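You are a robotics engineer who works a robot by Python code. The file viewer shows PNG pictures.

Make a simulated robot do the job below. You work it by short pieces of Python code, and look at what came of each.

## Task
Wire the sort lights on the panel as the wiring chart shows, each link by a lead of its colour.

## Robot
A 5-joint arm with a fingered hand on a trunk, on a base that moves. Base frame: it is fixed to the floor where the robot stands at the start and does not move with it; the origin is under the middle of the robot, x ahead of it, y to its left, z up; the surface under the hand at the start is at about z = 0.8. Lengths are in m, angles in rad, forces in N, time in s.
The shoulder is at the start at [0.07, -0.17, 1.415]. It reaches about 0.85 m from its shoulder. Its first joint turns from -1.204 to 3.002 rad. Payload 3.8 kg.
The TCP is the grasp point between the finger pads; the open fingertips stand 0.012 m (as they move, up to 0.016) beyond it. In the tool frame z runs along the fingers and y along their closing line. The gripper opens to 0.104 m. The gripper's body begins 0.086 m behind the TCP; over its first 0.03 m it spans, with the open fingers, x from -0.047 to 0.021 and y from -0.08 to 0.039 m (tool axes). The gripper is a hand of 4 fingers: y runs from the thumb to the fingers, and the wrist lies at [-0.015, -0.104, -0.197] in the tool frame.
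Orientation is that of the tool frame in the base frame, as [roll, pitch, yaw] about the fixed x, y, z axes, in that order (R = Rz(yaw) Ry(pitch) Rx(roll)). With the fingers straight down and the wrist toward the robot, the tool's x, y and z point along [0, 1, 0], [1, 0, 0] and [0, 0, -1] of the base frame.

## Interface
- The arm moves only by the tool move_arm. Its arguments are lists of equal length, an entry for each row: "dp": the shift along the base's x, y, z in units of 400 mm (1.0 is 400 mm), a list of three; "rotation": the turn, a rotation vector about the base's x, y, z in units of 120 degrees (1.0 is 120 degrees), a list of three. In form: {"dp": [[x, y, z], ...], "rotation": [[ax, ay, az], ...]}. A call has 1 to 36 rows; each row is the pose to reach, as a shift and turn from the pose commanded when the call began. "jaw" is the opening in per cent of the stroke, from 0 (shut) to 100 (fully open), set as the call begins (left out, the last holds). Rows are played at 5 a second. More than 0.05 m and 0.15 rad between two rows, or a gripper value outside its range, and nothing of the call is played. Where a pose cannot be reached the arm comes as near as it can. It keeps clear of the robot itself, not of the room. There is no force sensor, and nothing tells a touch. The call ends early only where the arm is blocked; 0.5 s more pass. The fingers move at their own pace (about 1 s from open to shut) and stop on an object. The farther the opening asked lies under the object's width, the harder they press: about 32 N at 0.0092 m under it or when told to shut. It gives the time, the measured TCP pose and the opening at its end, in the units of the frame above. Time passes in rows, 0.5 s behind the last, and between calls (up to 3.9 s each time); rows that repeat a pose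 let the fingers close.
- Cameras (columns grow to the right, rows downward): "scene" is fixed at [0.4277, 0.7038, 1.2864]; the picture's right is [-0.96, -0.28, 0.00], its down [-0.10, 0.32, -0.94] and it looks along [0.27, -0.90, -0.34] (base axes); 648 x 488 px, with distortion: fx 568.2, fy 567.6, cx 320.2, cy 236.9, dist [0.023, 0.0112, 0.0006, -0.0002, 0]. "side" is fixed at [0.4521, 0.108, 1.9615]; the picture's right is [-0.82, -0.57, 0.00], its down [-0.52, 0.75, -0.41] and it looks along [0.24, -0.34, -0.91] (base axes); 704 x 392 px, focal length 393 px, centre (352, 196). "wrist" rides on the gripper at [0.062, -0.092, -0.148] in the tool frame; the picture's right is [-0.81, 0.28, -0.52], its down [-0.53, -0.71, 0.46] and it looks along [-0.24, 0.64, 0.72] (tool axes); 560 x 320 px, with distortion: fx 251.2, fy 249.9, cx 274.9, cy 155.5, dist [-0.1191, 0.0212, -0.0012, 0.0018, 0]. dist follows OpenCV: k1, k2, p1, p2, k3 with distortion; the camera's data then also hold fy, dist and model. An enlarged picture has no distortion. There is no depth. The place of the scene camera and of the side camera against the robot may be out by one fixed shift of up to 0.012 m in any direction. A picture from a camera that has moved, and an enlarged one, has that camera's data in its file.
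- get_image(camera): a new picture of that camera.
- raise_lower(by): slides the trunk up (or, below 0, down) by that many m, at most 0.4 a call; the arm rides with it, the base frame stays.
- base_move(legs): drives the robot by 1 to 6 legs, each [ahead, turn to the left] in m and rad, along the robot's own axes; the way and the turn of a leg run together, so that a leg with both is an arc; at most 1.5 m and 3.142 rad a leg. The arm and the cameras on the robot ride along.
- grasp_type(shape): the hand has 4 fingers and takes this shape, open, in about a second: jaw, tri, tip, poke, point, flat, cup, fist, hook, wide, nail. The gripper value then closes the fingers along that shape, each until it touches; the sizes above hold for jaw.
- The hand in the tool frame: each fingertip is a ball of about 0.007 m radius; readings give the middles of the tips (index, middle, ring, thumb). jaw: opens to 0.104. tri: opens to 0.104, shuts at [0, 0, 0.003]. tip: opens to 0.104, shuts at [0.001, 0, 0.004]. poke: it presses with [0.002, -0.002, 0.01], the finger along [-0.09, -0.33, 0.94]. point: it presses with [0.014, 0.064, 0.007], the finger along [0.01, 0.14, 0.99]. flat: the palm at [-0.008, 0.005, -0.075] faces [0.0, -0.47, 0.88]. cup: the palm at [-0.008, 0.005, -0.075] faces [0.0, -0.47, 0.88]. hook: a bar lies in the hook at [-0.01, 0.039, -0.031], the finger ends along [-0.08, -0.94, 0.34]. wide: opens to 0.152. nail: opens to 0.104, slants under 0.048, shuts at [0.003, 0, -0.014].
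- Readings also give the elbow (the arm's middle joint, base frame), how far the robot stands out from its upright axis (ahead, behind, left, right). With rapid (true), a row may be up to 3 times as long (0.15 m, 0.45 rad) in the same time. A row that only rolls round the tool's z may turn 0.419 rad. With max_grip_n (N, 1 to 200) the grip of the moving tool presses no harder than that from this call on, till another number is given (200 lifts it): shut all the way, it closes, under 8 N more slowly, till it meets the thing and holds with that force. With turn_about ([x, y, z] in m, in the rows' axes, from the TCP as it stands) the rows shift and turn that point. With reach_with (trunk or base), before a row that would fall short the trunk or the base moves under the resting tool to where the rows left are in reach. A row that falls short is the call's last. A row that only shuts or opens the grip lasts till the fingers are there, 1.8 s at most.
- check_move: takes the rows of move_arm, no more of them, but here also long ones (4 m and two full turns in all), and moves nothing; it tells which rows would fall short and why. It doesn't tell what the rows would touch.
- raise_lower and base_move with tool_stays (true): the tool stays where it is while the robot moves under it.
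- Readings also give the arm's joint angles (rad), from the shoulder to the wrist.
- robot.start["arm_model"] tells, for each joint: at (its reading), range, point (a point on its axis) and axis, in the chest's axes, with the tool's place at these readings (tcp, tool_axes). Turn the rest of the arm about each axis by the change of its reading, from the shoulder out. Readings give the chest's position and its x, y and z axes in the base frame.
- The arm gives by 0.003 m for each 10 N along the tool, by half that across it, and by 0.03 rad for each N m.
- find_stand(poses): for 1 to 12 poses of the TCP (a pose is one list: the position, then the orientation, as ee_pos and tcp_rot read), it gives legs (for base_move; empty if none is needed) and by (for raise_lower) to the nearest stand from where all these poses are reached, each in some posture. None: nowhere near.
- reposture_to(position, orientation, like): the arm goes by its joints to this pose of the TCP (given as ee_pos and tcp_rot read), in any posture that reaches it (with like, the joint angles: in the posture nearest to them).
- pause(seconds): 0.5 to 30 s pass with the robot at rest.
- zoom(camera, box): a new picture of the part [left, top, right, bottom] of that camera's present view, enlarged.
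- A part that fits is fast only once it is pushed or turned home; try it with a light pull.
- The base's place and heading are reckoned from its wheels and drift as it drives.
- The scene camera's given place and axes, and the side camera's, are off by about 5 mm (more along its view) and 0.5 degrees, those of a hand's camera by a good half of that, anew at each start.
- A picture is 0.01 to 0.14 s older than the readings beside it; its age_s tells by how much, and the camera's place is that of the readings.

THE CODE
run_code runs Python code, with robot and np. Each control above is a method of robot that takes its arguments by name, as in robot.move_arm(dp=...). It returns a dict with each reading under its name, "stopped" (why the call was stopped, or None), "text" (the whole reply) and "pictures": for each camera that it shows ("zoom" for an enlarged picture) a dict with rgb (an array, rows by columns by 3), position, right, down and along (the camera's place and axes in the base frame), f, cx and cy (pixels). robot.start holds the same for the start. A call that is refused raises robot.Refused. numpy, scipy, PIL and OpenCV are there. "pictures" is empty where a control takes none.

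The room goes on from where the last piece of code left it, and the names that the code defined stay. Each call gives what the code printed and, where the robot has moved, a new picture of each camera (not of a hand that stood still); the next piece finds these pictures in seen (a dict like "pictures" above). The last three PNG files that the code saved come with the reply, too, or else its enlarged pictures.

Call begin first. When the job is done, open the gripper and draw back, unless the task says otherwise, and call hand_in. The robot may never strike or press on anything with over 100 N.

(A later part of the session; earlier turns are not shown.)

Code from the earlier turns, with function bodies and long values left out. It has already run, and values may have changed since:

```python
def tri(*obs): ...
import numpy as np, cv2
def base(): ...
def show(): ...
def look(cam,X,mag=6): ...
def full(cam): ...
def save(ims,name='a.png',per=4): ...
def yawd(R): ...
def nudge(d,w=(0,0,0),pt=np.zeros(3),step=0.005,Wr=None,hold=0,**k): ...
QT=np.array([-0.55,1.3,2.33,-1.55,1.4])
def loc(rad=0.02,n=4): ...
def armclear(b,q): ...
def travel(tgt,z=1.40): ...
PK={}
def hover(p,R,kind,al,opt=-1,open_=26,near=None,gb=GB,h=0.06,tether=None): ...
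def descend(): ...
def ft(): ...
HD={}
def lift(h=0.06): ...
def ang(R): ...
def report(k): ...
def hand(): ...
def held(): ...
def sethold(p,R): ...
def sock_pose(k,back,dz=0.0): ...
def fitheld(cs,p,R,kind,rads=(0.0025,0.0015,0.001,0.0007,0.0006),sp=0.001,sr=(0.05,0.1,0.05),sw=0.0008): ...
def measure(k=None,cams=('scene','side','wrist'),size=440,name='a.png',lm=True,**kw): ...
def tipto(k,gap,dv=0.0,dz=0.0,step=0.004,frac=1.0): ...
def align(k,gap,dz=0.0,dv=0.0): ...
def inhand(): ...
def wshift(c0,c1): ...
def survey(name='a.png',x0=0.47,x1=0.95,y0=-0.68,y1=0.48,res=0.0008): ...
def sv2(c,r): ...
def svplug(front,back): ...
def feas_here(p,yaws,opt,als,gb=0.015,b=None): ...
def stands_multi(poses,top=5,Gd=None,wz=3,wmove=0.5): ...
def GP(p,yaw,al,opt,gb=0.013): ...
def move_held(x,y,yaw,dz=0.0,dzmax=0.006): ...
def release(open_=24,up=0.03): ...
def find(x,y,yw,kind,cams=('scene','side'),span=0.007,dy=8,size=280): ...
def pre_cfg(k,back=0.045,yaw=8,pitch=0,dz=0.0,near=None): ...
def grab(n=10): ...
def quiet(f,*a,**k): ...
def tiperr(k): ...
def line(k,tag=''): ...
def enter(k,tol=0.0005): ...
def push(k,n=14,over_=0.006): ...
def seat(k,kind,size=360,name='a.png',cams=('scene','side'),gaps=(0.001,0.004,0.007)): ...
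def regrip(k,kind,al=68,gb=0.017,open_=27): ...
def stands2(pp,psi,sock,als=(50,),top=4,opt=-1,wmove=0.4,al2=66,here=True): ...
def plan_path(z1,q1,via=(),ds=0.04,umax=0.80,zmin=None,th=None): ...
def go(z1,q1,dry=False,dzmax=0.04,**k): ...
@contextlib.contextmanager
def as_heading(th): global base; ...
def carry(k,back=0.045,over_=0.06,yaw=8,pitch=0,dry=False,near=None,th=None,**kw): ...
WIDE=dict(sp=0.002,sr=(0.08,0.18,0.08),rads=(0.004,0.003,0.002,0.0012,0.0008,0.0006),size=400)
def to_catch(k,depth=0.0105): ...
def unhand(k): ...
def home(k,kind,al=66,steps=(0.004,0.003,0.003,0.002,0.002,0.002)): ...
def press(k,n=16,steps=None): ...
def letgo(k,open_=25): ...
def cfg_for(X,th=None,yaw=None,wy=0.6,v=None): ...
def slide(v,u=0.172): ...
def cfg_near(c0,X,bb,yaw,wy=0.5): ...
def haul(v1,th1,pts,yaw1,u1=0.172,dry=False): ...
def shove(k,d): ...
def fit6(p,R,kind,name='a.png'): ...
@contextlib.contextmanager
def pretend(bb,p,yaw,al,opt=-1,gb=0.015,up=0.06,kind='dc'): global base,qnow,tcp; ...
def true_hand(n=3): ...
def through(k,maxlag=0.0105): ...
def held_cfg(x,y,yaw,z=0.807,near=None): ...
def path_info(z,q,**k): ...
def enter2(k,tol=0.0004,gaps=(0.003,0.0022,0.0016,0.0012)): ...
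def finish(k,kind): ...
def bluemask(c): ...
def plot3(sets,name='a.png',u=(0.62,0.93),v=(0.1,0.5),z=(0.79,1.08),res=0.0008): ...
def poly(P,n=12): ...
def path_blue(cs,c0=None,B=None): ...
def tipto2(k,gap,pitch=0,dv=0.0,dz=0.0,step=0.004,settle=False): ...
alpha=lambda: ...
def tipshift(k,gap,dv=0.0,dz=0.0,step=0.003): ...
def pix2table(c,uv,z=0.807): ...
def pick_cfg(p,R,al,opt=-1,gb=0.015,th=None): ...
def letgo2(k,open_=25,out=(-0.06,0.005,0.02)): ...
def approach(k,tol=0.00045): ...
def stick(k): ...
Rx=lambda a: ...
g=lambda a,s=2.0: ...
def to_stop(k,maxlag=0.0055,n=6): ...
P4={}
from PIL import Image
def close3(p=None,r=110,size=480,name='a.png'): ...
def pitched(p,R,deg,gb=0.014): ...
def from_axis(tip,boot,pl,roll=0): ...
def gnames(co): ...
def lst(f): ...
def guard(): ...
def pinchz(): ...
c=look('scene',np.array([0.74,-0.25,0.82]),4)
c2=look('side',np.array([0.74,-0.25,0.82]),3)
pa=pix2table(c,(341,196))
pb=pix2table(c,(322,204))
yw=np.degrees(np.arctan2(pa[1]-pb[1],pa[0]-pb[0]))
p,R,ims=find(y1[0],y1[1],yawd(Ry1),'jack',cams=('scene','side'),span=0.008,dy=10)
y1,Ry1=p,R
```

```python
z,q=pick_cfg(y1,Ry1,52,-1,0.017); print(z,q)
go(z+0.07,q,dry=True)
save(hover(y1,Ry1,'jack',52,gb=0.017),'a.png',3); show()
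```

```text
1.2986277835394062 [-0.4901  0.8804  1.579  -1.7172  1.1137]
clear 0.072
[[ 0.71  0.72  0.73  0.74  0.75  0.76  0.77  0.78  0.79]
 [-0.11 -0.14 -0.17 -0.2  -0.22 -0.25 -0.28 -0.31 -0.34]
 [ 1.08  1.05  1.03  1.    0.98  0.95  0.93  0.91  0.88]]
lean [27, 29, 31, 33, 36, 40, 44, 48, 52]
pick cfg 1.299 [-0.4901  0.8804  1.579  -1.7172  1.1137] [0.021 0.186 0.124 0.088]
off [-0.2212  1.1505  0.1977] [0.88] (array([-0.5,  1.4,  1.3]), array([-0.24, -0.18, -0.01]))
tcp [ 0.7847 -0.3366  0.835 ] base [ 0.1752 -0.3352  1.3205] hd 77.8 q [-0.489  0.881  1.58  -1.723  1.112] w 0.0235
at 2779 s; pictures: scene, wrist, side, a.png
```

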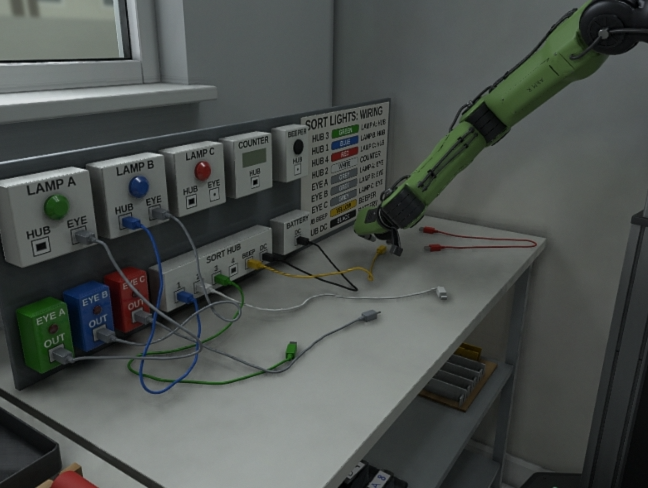

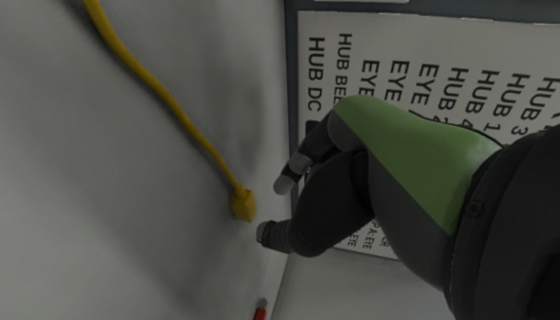

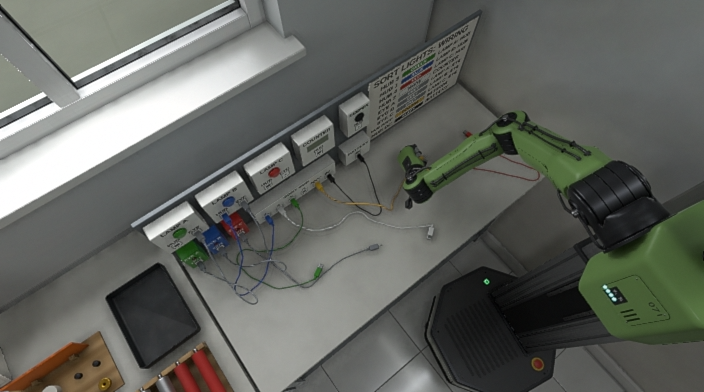

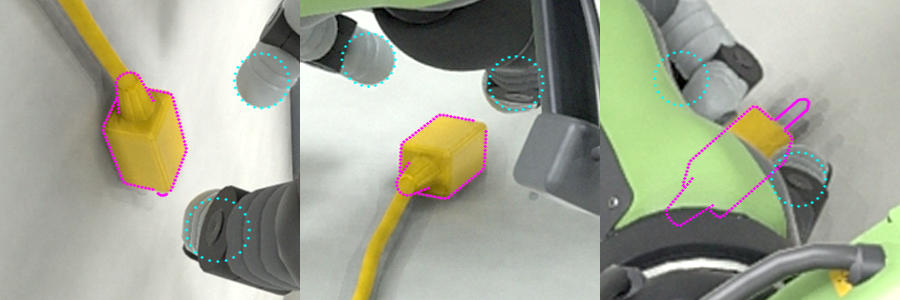

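```python
PK['gp']=PK['gp']-np.array([0,0,0.001])
descend(); grab(12); lift(0.08); show()
close3()
for th in (46,48,50,52,55):
    with as_heading(th):
        try: print(th,pre_cfg('BEEPER',0.045,6,3),pre_cfg('BEEPER',0.0,0,0))
        except Exception as e: print(th,'x')
carry('BEEPER',back=0.045,over_=0.01,yaw=6,pitch=3,dry=True,th=50,via=[(0.77,-0.27,0.96)])
```

```text
down (array([ 0.6,  1. , -0.5]), array([-0.09, -0.56, -0.03]))
w 9.9 index [ 0.6 10.8  3.5] thumb [  0.4 -14.7   2.5]
tcp [ 0.7867 -0.3384  0.8898] base [ 0.1764 -0.3365  1.374 ] hd 77.8 q [-0.503  0.888  1.59  -1.724  1.122] w 0.0098
46 (1.1400501707727386, array([-0.4348,  2.2262,  2.0812, -0.456 ,  1.0392])) (1.1432237098164197, array([-0.5381,  2.348 ,  1.9014, -0.3765,  1.2413]))
48 (1.1704576852007171, array([-0.4605,  2.0997,  2.0925, -0.5078,  0.9277])) (1.1694578338909627, array([-0.5577,  2.2486,  1.9169, -0.4274,  1.1599]))
50 (1.1989788414764773, array([-0.4756,  1.9661,  2.0937, -0.5437,  0.8099])) (1.1931775179844708, array([-0.569 ,  2.1458,  1.9252, -0.4662,  1.0754]))
52 (1.2278154986478957, array([-0.481 ,  1.8211,  2.0846, -0.5658,  0.6809])) (1.2157485788664484, array([-0.573 ,  2.0381,  1.9272, -0.4956,  0.9859]))
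55 (1.2528863114979423, array([-0.4709,  1.6521,  2.1016, -0.6984,  0.5276])) (1.249881478944267, array([-0.5653,  1.8627,  1.9176, -0.5242,  0.8369]))
pre 1.199 [-0.4756  1.9661  2.0937 -0.5437  0.8099]
clear 0.044
[[ 0.78  0.78  0.78  0.77  0.77  0.78  0.78  0.79  0.8   0.81  0.82  0.83  0.84]
 [-0.33 -0.31 -0.3  -0.29 -0.28 -0.26 -0.25 -0.24 -0.23 -0.21 -0.2  -0.19 -0.18]
 [ 0.9   0.92  0.93  0.94  0.95  0.96  0.97  0.98  0.99  1.    1.01  1.02  1.03]]
lean [48, 45, 42, 40, 39, 39, 40, 41, 43, 45, 48, 51, 55]
at 2786 s; pictures: scene, wrist, side, a.png
```

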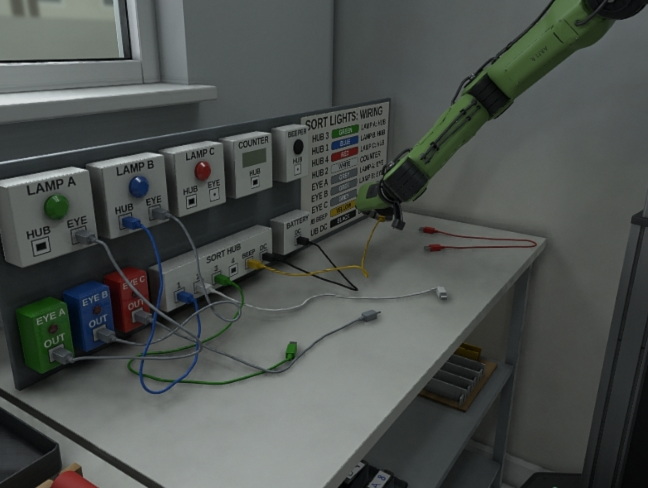

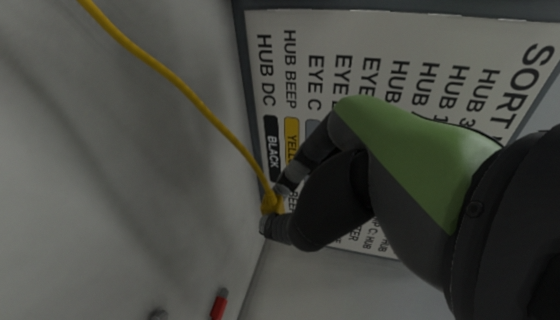

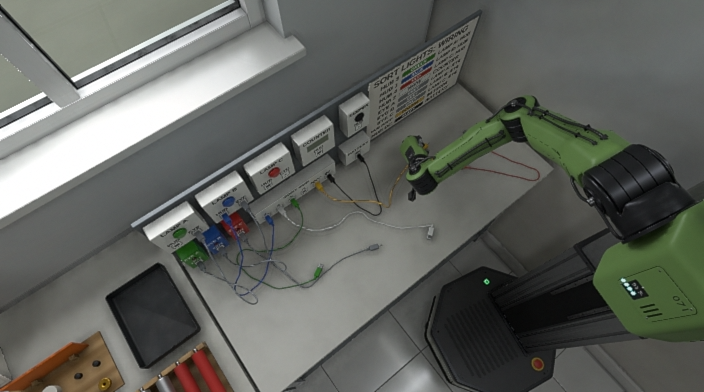

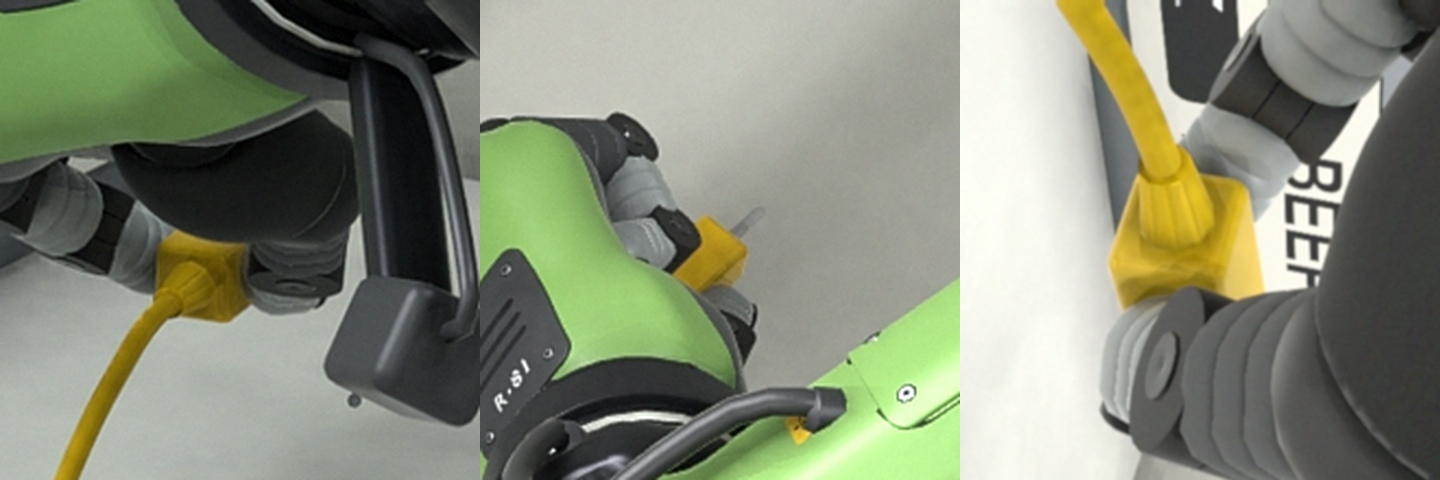

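```python
carry('BEEPER',back=0.045,over_=0.01,yaw=6,pitch=3,th=50,via=[(0.77,-0.27,0.96)])
show(); measure('BEEPER',**WIDE); print(alpha())
```

```text
pre 1.199 [-0.4756  1.9661  2.0937 -0.5437  0.8099]
loc (17, 19, 0.03) shift [ 2.3 -2.2 -0.2] [-0.09 -0.11 -0.02]
tcp [ 0.8431 -0.1752  1.0186] base [ 0.1778 -0.3384  1.1949] hd 49.9 q [-0.476  1.986  2.093 -0.541  0.831] w 0.0107
landmarks (8, 8, 0.02) off [-0.7  0.1  0.1] [ 0.   -0.09  0.07]
moved in hand [-2.1 -1.   1.8] [-0.6 -7.7 -1.2] ['135/147(pin 62)', '96/114(pin 64)', '81/85(pin 0)'] wrist off [ 0.2 -0.3  0.1]
tip-socket (u,v,z) mm [-32.4  -0.7   4.3] face [-46.1  -1.8   1.7] yaw 4.9 nose-up 10.7 roll -1.4
55.17951756810448
at 2824 s; pictures: scene, wrist, side, a.png
```

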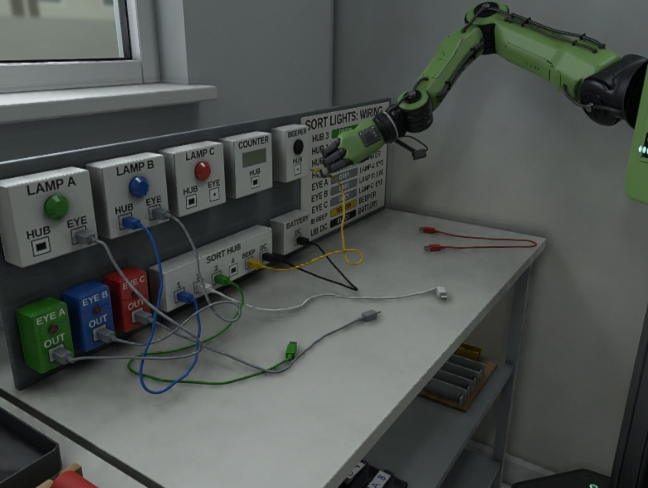

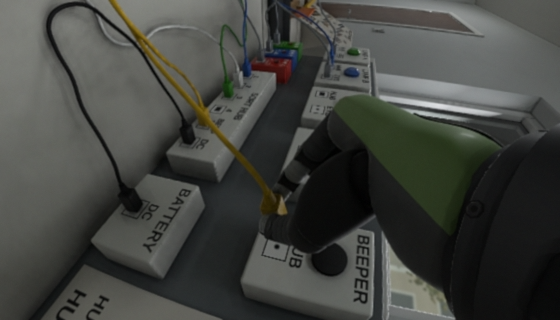

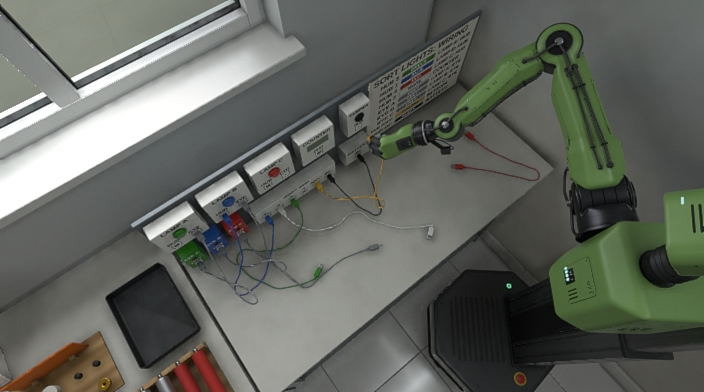

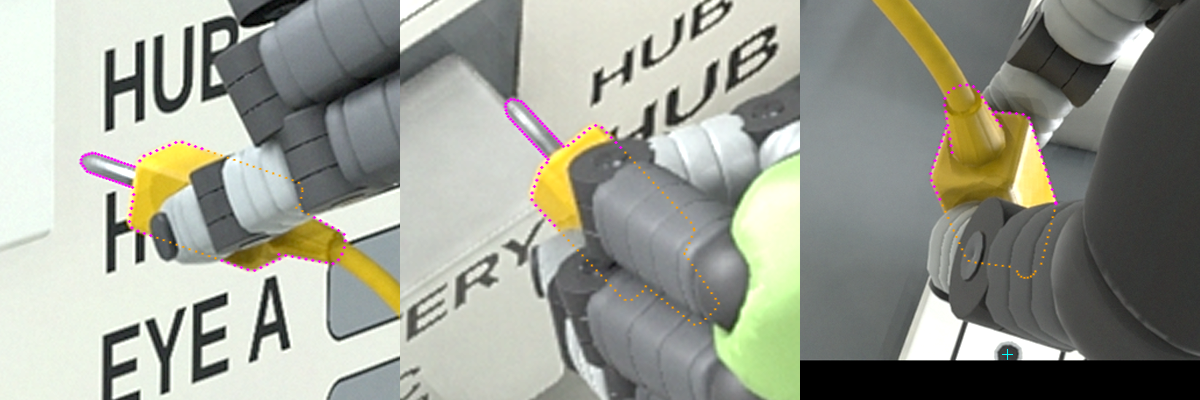

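```python
okA=approach('BEEPER',0.0004); print(okA); show(); print(alpha())
```

```text
aligned tip [-13.6  -1.2  -1.6] face -27.6 yaw -0.8 nose-up 3.1 roll 0.6 | [ 0.1 -0.3  0.5] [-0.4 -1.8 -0.3] ['128/140(pin 52)', '23/29(pin 23)', '78/85(pin 0)']  LM
8 tip [-8.   0.4  0.9] face -22.0 yaw -0.0 nose-up 2.2 roll 1.2 | [0.1 0.  0.2] [-0.2 -0.6 -0.1] ['103/135(pin 44)', '16/25(pin 14)', '76/85(pin 0)']  LM
near tip [-4.9 -0.7 -0.7] face -18.9 yaw 0.0 nose-up 1.9 roll 0.9 | [ 0.  -0.1  0.1] [-0.1 -0.2 -0. ] ['111/135(pin 45)', '16/19(pin 13)', '75/85(pin 0)']  LM
near tip [-4.  -0.2  0.6] face -18.0 yaw -0.0 nose-up 2.3 roll 0.8 | [-0.1 -0.   0.1] [-0.1 -0.4  0. ] ['112/139(pin 47)', '18/21(pin 16)', '78/84(pin 0)']  LM
True
tcp [ 0.872  -0.1723  1.0205] base [ 0.1778 -0.3386  1.2097] hd 49.9 q [-0.564  2.11   1.904 -0.325  1.147] w 0.0106
43.9407368042107
at 2830 s; pictures: scene, wrist, side, a.png
```

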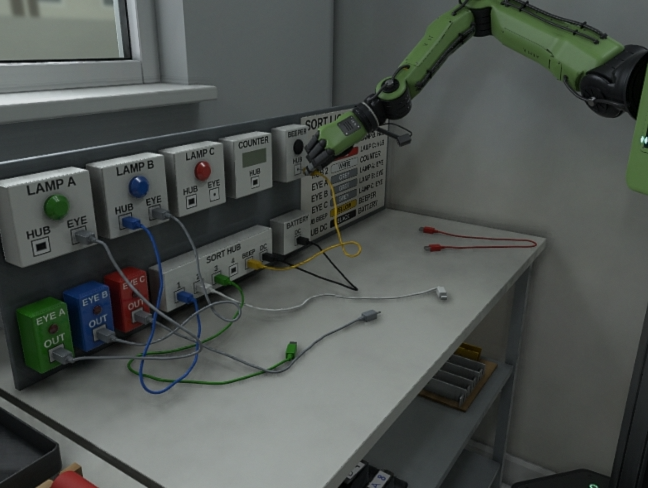

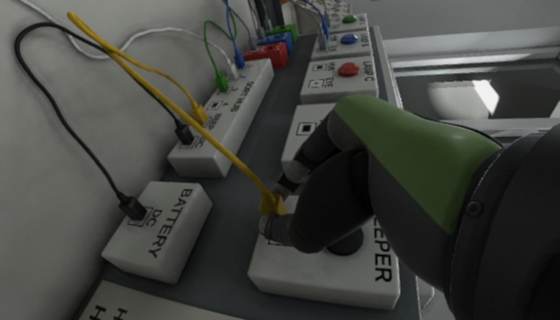

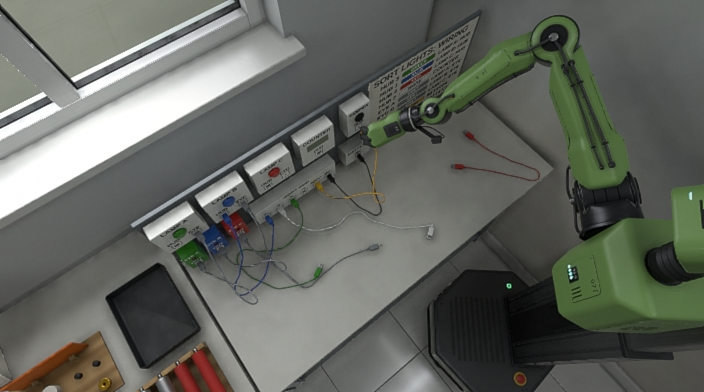

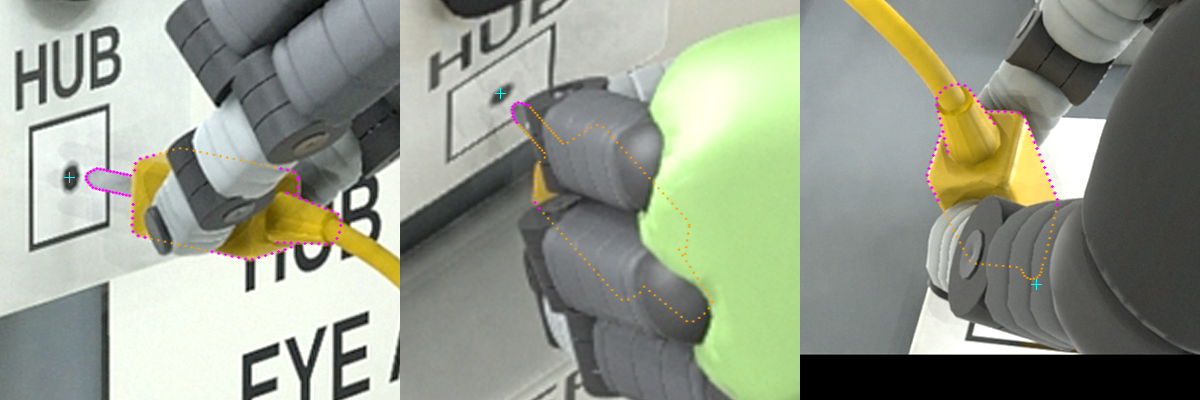

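```python
okS=stick('BEEPER'); print(okS)
if okS: to_stop('BEEPER',0.006)
show()
```

```text
entered tip [ 2.8 -0.1 -0.3] face -11.2 yaw -1.0 nose-up 1.8 roll 1.1 | [-0.7 -0.6  0.1] [ 1.3 -0.4 -1. ] ['75/95(pin 6)', '0/0(pin 0)', '79/86(pin 0)']  LM
w 10.7 index [ 1.  10.1  3.7] thumb [  0.9 -15.4   2.7]
True
cmd 6.5 tip [ 3.7 -0.2 -0. ] face -10.3 yaw -0.5 nose-up 0.7 roll 2.6 | [-0.5  0.  -0.4] [1.4 1.  0.5] ['66/88(pin 2)', '0/0(pin 0)', '76/85(pin 0)']  LM
    w 10.2 index [1.3 8.4 4. ] thumb [  0.8 -15.    3.1]
cmd 8.5 tip [5.9 0.1 0.1] face -8.1 yaw 0.7 nose-up -0.4 roll 2.2 | [ 0.2  0.4 -0.3] [-0.4  1.1  1.2] ['63/79(pin 0)', '0/0(pin 0)', '79/84(pin 0)']  LM
    w 10.3 index [1.3 8.4 4. ] thumb [  0.1 -15.1   2.8]
cmd 10.5 tip [6.7 0.1 0.2] face -7.3 yaw 1.4 nose-up -0.7 roll 2.1 | [-0.2  0.1  0. ] [-0.1  0.3  0.8] ['60/79(pin 0)', '0/0(pin 0)', '82/84(pin 0)']  LM
    w 10.3 index [1.3 8.4 4. ] thumb [  0.1 -15.1   2.8]
cmd 12.5 tip [ 7.9 -0.2  0.4] face -6.1 yaw -0.4 nose-up -0.4 roll 1.3 | [ 0.1 -0.7 -0. ] [-0.5 -0.1 -2. ] ['63/72(pin 0)', '0/0(pin 0)', '79/84(pin 0)']  LM
    w 10.5 index [1.3 8.4 4. ] thumb [  1.6 -15.    2.2]
cmd 14.5 tip [ 8.4 -0.2  0.4] face -5.6 yaw -0.4 nose-up -0.4 roll 1.5 | [-0.4  0.1  0.1] [ 0.4 -0.6  0.3] ['62/73(pin 0)', '0/0(pin 0)', '80/86(pin 0)']  LM
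    w 10.5 index [1.3 8.4 4. ] thumb [  1.6 -15.    2.2]
tcp [ 0.886  -0.1727  1.021 ] base [ 0.1762 -0.3388  1.2095] hd 49.9 q [-0.599  2.162  1.822 -0.244  1.203] w 0.0105
at 2835 s; pictures: scene, wrist, side, a.png
```

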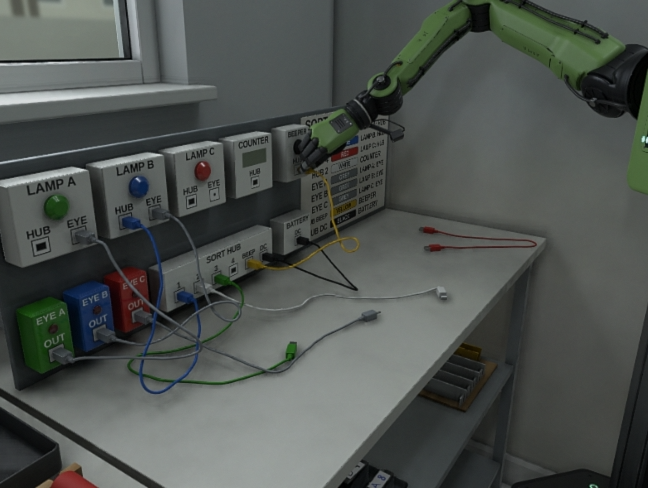

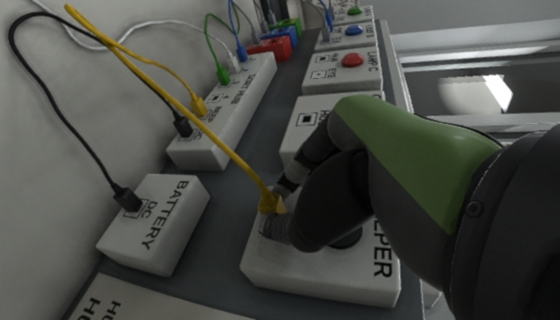

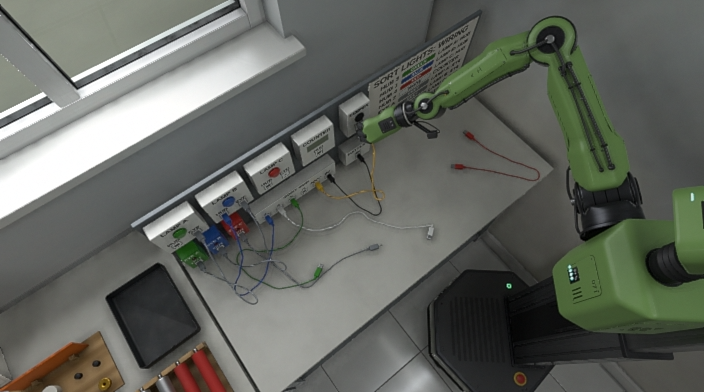

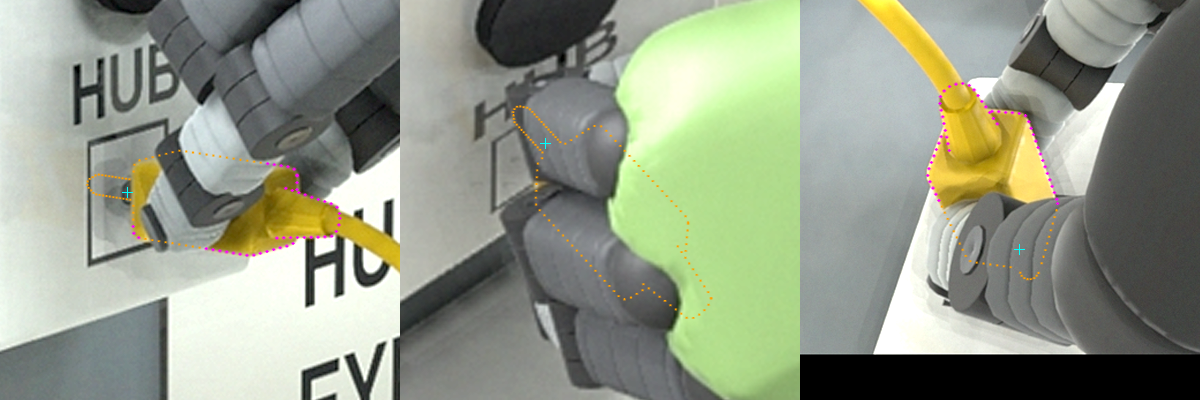

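```python
nudge(np.array([-0.002,0,0]),pt=HD['P'],step=0.002)
unhand('BEEPER')
_=seat('BEEPER','jack',cams=('scene','wrist'))
```

```text
BEEPER face [-5.4 -0.2 -0.3] yaw 0.2 nose-up 0.9 roll 2.1 ['115/127(pin 0)', '92/112(pin 0)']
at 2840 s; pictures: scene, wrist, side, a.png
```

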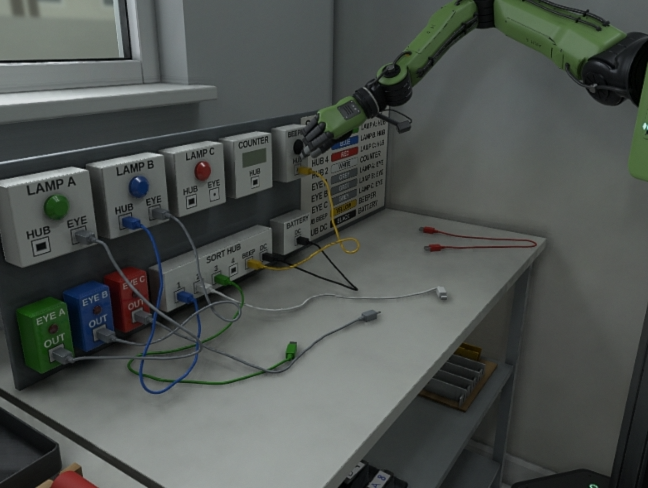

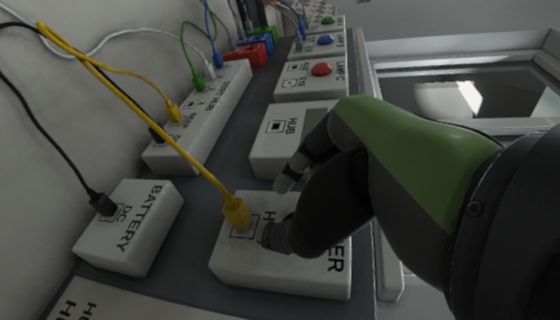

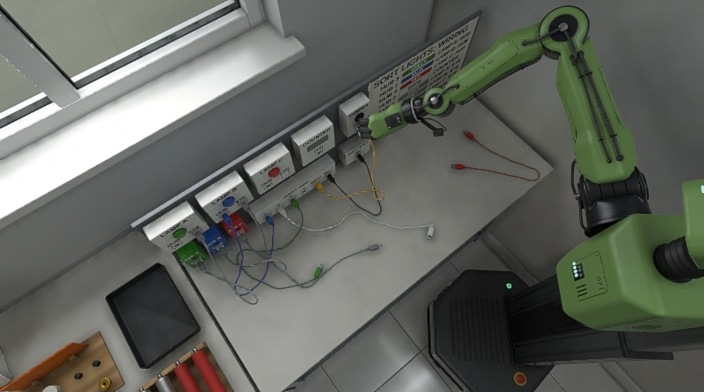

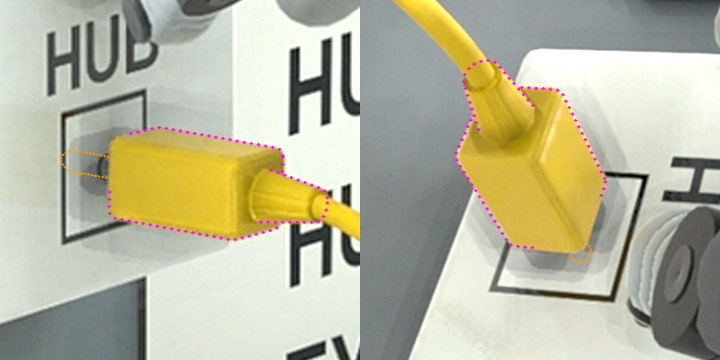

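```python
_=home('BEEPER','jack'); show()
```

```text
regrip cfg 1.129 [-0.4406  2.1124  2.0619 -0.692   0.8721] [0.019 0.117 0.129 0.15 ] drift 0.9
landmarks (6, 6, 0.02) [-1.   0.2 -0.8]
down (array([ 0.3, -0.7,  0.6]), array([-0.62,  0.16, -0.31]))
w 7.5 index [ 2.8 11.   5.3] thumb [ -1.3 -12.7   3.4]
held tip [8.  0.2 0.2] face -6.0 yaw 1.1 nose-up 1.4 roll -4.4 | [-0.3 -0.7 -0.3] [-4.3 -1.2  1.1] ['41/49(pin 0)', '63/80(pin 0)']  LM
face/lag -5.9/4.9 -5.3/7.3 -1.6/6.5 -0.3/8.3 -0.3/11.2 -0.3/13.3
end tip [13.7 -0.1 -0.3] face -0.3 yaw -0.1 nose-up -0.8 roll 0.4 | [-0.3 -0.2 -0.2] [ 0.3  0.1 -0.2] ['12/18(pin 0)', '77/98(pin 0)']  LM
w 9.1 index [1.3 9.4 3.6] thumb [  2.  -12.8   2.5]
tcp [ 0.89   -0.1725  1.0216] base [ 0.1735 -0.3365  1.1307] hd 49.9 q [-0.456  2.133  2.009 -0.632  0.895] w 0.0091
at 2859 s; pictures: scene, wrist, side, a.png
```

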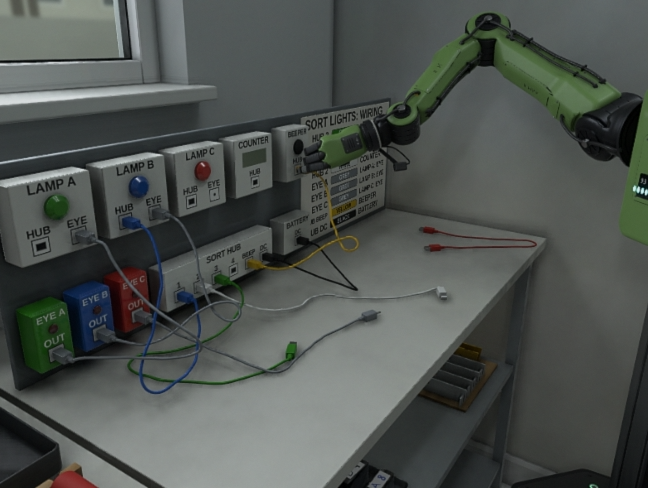

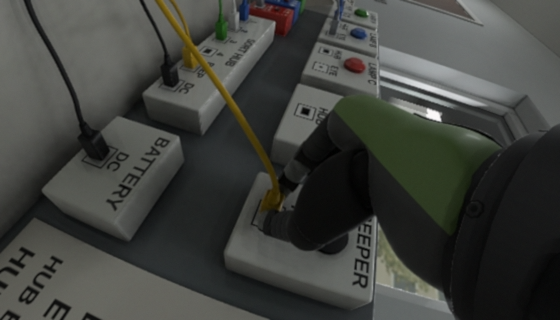

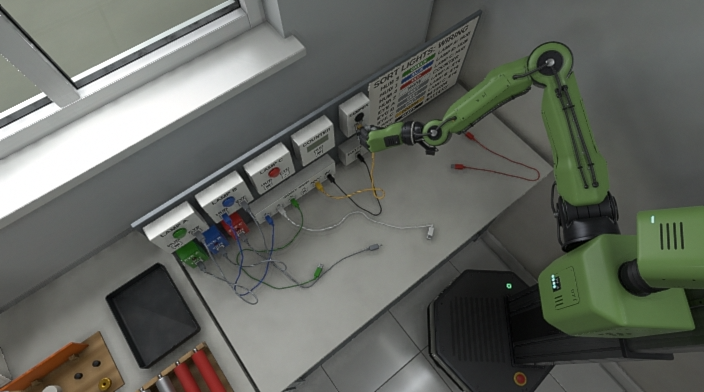

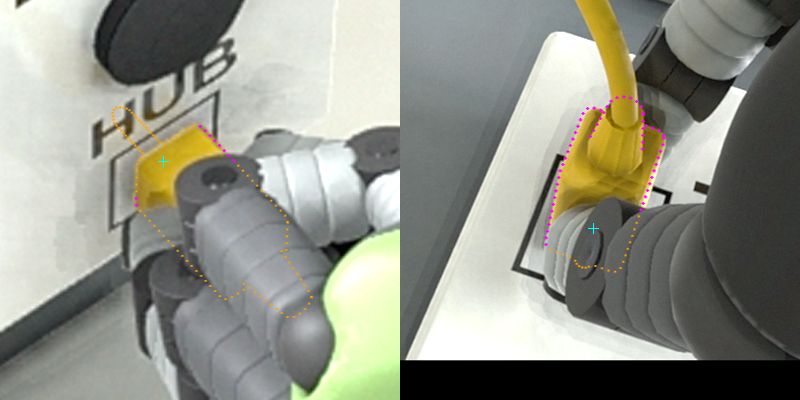

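```python
letgo('BEEPER',23)
_=seat('BEEPER','jack',cams=('scene','side','wrist')); show()
rA,RA=P4['rA']
```

```text
BEEPER face [-0.1 -0.  -0.1] yaw 0.2 nose-up -0.0 roll 2.8 ['113/123(pin 0)', '103/123(pin 0)', '99/108(pin 0)']
tcp [ 0.8554 -0.2001  1.0706] base [ 0.1789 -0.3378  1.1633] hd 49.9 q [-0.272  1.831  2.234 -0.902  0.548] w 0.0266
at 2866 s; pictures: scene, wrist, side, a.png
```

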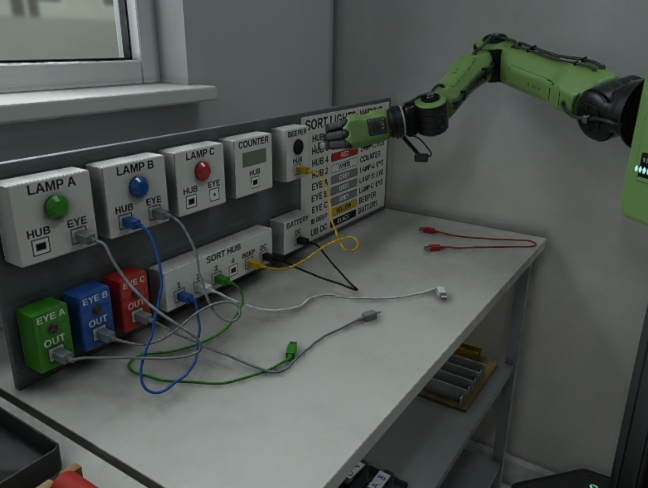

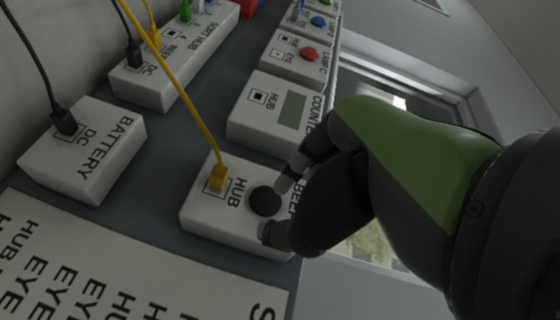

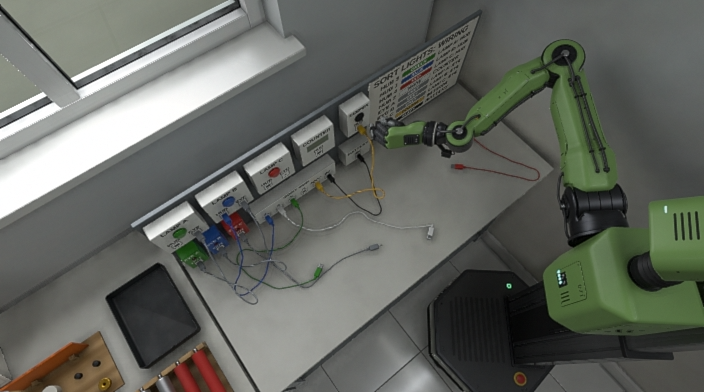

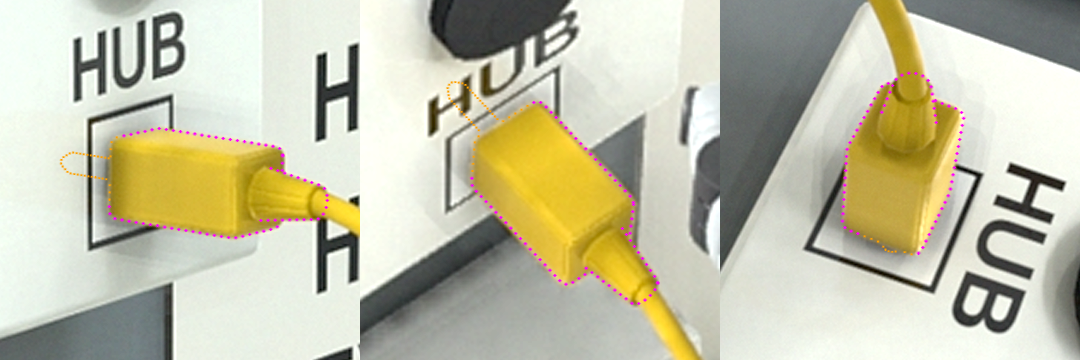

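```python
p,R,ims=find(rA[0],rA[1],yawd(RA),'usb',cams=('scene','side'),span=0.008,dy=10)
save(ims,'a.png',3); rA,RA=p,R
stands2(rA,np.radians(yawd(RA)),'H4',als=(50,),top=4)
b0_=base()
for th in (62,66,70,74,78):
    print(th,end=' '); feas_here(rA,[yawd(RA)],-1,[50,52,54],0.0165,b=np.array([b0_[0],b0_[1],np.radians(th)]))
```

```text
plug [ 0.6964 -0.421   0.807 ] 46.5 [0.92, 0.86]
1.34 al 50 at 0.175 -0.30 pick 70 z 1.36 q [-0.91  0.77  0.76  1.26 -0.58] | plug 70 z 1.12 q [-0.85  2.14  1.66 -0.51  1.36] drift 0.8 | z2 1.04
1.36 al 50 at 0.175 -0.33 pick 70 z 1.37 q [-0.9   0.78  0.86  1.16 -0.57] | plug 70 z 1.12 q [-0.93  2.27  1.59 -0.49  1.5 ] drift 0.8 | z2 1.06
1.38 al 50 at 0.130 -0.30 pick 65 z 1.33 q [-0.9   0.93  0.82  1.24 -0.48] | plug 65 z 1.07 q [-0.87  2.31  1.48 -0.29  1.48] drift 1.1 | z2 1.01
1.52 al 50 at 0.179 -0.34 (here) pick 75 z 1.38 q [-0.85  0.7   0.71  1.24 -0.59] | plug 75 z 1.14 q [-0.91  2.12  1.6  -0.52  1.41] drift 0.8 | z2 1.06
62    46 1.34a      |1.34a      |1.35a      
66    46 1.36a      |1.36a      |1.36a      
70    46 1.37a      |1.37a      |1.37a      
74    46 1.38a      |1.38a      |1.38a      
78    46 1.39a      |1.39a      |1.39a
at 2866 s; pictures: a.png
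```

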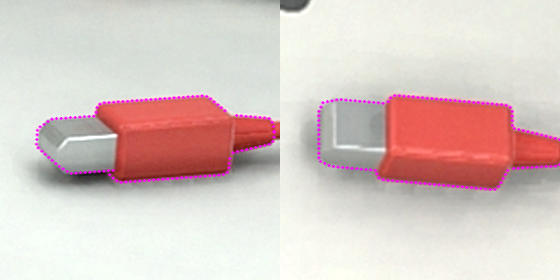

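```python
z,q=pick_cfg(rA,RA,52,-1,0.0165,th=72); print(z,q)
go(z+0.08,q,via=[(0.76,-0.25,1.09),(0.70,-0.38,1.0)],th=72,dry=True)
```

```text
1.3771333403996902 [-0.8616  0.724   0.7838  1.2101 -0.613 ]
clear 0.020
[[ 0.83  0.79  0.76  0.75  0.74  0.72  0.71  0.7   0.69  0.69  0.68]
 [-0.22 -0.23 -0.25 -0.28 -0.3  -0.33 -0.36 -0.38 -0.4  -0.42 -0.43]
 [ 1.08  1.08  1.09  1.07  1.05  1.03  1.01  0.99  0.95  0.92  0.89]]
lean [67, 59, 50, 53, 56, 58, 59, 58, 56, 53, 52]
at 2866 s; pictures: none, as the robot has not moved
```

```python
nudge(np.array([-0.04,-0.01,0.01]),step=0.01)
go(z+0.08,q,via=[(0.75,-0.26,1.09),(0.70,-0.38,1.0)],th=72,dry=True)
print(armclear(np.r_[base()[:2],np.radians(72),z+0.08],q))
```

```text
clear 0.020
[[ 0.79  0.77  0.75  0.74  0.73  0.72  0.71  0.7   0.7   0.69  0.69  0.68]
 [-0.23 -0.25 -0.26 -0.29 -0.31 -0.33 -0.36 -0.38 -0.39 -0.41 -0.42 -0.44]
 [ 1.08  1.09  1.09  1.07  1.05  1.03  1.02  1.    0.97  0.94  0.91  0.89]]
lean [71, 65, 57, 52, 55, 57, 58, 58, 56, 54, 51, 52]
[0.051 0.061 0.032 0.02 ]
at 2867 s; pictures: scene, wrist, side
```

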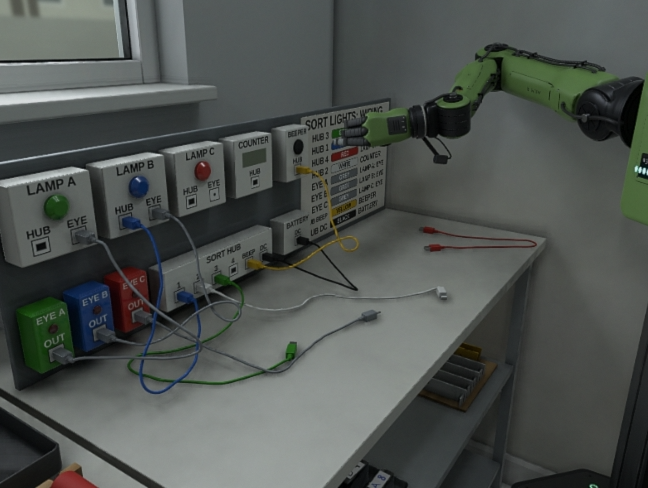

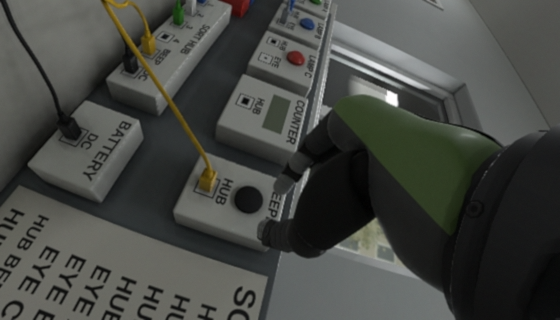

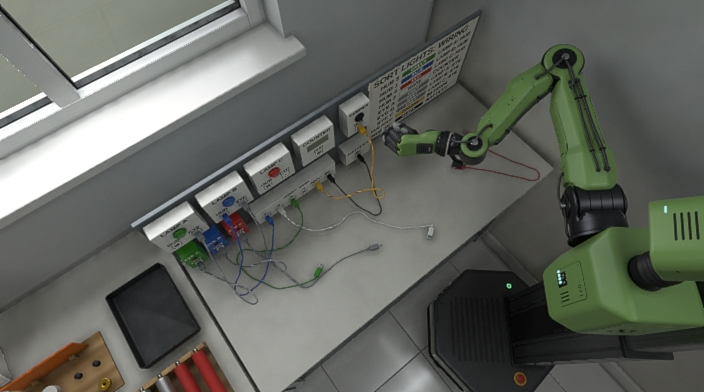

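```python
for th in (72,75,78,81):
    try:
        z_,q_=pick_cfg(rA,RA,52,-1,0.0165,th=th)
        print(th,round(z_,3),q_,armclear(np.r_[base()[:2],np.radians(th),z_],q_),armclear(np.r_[base()[:2],np.radians(th),z_+0.08],q_))
    except Exception as e: print(th,'x')
```

```text
72 1.377 [-0.8596  0.727   0.7815  1.2109 -0.6098] [0.021 0.062 0.033 0.02 ] [0.052 0.062 0.033 0.02 ]
75 1.384 [-0.823   0.681   0.6547  1.2872 -0.6173] [0.021 0.083 0.038 0.02 ] [0.052 0.083 0.038 0.02 ]
78 1.388 [-0.7787  0.6388  0.5092  1.3754 -0.6222] [0.021 0.106 0.044 0.02 ] [0.052 0.106 0.044 0.02 ]
81 1.389 [-0.7259  0.6018  0.3397  1.4797 -0.6235] [0.021 0.133 0.051 0.02 ] [0.052 0.133 0.051 0.02 ]
at 2867 s; pictures: none, as the robot has not moved
```

```python
z,q=pick_cfg(rA,RA,52,-1,0.0165,th=75)
go(z+0.08,q,via=[(0.75,-0.26,1.09),(0.70,-0.38,1.0)],th=75)
save(hover(rA,RA,'usb',52,gb=0.0165),'a.png',3); show()
```

```text
pick cfg 1.383 [-0.8203  0.6782  0.6385  1.2999 -0.6176] [0.021 0.086 0.039 0.02 ]
off [-4.1367 -0.935   0.9358] [0.77] (array([ 1.6, -0.3, -0.2]), array([ 0.17,  0.31, -0.1 ]))
tcp [ 0.685  -0.435   0.8335] base [ 0.1767 -0.3379  1.4063] hd 75.2 q [-0.819  0.677  0.637  1.304 -0.614] w 0.0287
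at 2916 s; pictures: scene, wrist, side, a.png
```

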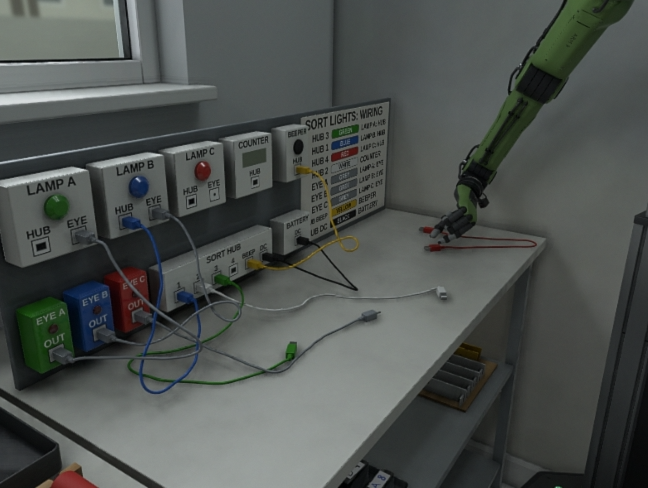

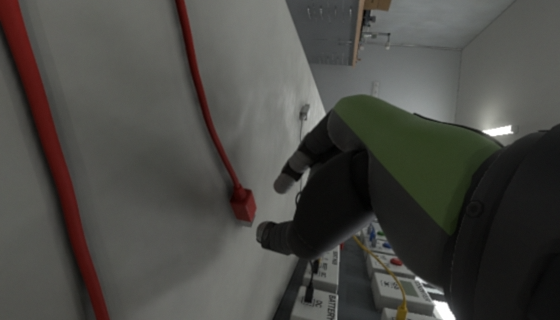

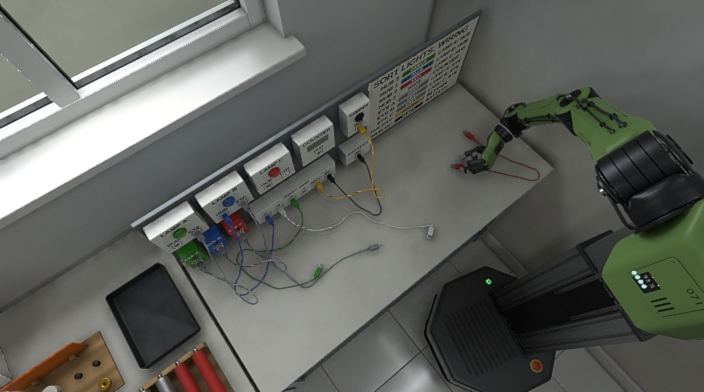

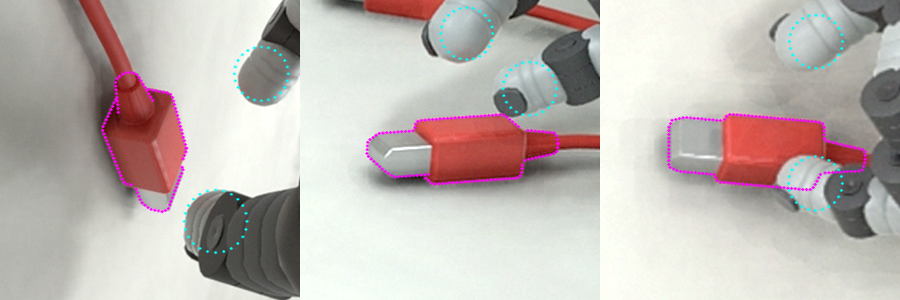

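```python
cs_,cd_=full('scene'),full('side')
print('yellow loop',tri((cs_,np.array([358,243.])),(cd_,np.array([384,193.]))))
PK['gp']=PK['gp']-np.array([0,0,0.001])
descend(); grab(12); lift(0.08); show()
close3()
for th in (68,70,72,75):
    with as_heading(th):
        try: print(th,pre_cfg('H4',0.045,6,3),pre_cfg('H4',0.0,0,0))
        except Exception as e: print(th,'x')
VIA=[(0.67,-0.30,0.95),(0.68,-0.08,0.98),(0.76,0.03,0.95)]
carry('H4',back=0.045,over_=0.05,yaw=6,pitch=3,dry=True,th=72,via=VIA)
```

```text
yellow loop (array([ 0.7366, -0.1403,  0.8955]), np.float64(0.0018525570722657413))
down (array([-1.4, -0.9, -1.1]), array([-0.19,  0.01,  0.45]))
w 9.1 index [ 0.4 12.5  3.9] thumb [  0.6 -11.8   2.6]
tcp [ 0.6864 -0.4351  0.8904] base [ 0.1791 -0.3385  1.4607] hd 75.2 q [-0.826  0.684  0.651  1.288 -0.616] w 0.009
68 (1.0587372564096524, array([-0.7799,  2.3089,  1.8096, -0.6388,  1.3348])) (1.096698922603648, array([-0.9559,  2.3745,  1.5848, -0.5443,  1.5318]))
70 (1.0688493708234605, array([-0.7662,  2.2227,  1.8172, -0.6569,  1.2676])) (1.102908401831311, array([-0.9402,  2.3029,  1.5951, -0.5583,  1.4816]))
72 (1.0792132396131853, array([-0.7474,  2.1309,  1.8223, -0.6721,  1.1934])) (1.1093468022234498, array([-0.9215,  2.2282,  1.6034, -0.5706,  1.4273]))
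75 (1.0962450401831, array([-0.7075,  1.9789,  1.8237, -0.6897,  1.0647])) (1.1198659603740813, array([-0.887 ,  2.1094,  1.6113, -0.5859,  1.3367]))
pre 1.079 [-0.7474  2.1309  1.8223 -0.6721  1.1934]
clear 0.018
[[ 0.68  0.68  0.67  0.67  0.67  0.67  0.68  0.68  0.68  0.68  0.71  0.73  0.75  0.78  0.81  0.85]
 [-0.4  -0.37 -0.33 -0.3  -0.26 -0.22 -0.18 -0.15 -0.11 -0.07 -0.04 -0.01  0.02  0.03  0.03  0.04]
 [ 0.9   0.92  0.94  0.95  0.96  0.96  0.97  0.97  0.98  0.98  0.97  0.96  0.95  0.94  0.92  0.91]]
lean [49, 46, 42, 38, 34, 30, 27, 25, 24, 24, 27, 32, 38, 44, 49, 54]
at 2923 s; pictures: scene, wrist, side, a.png
```

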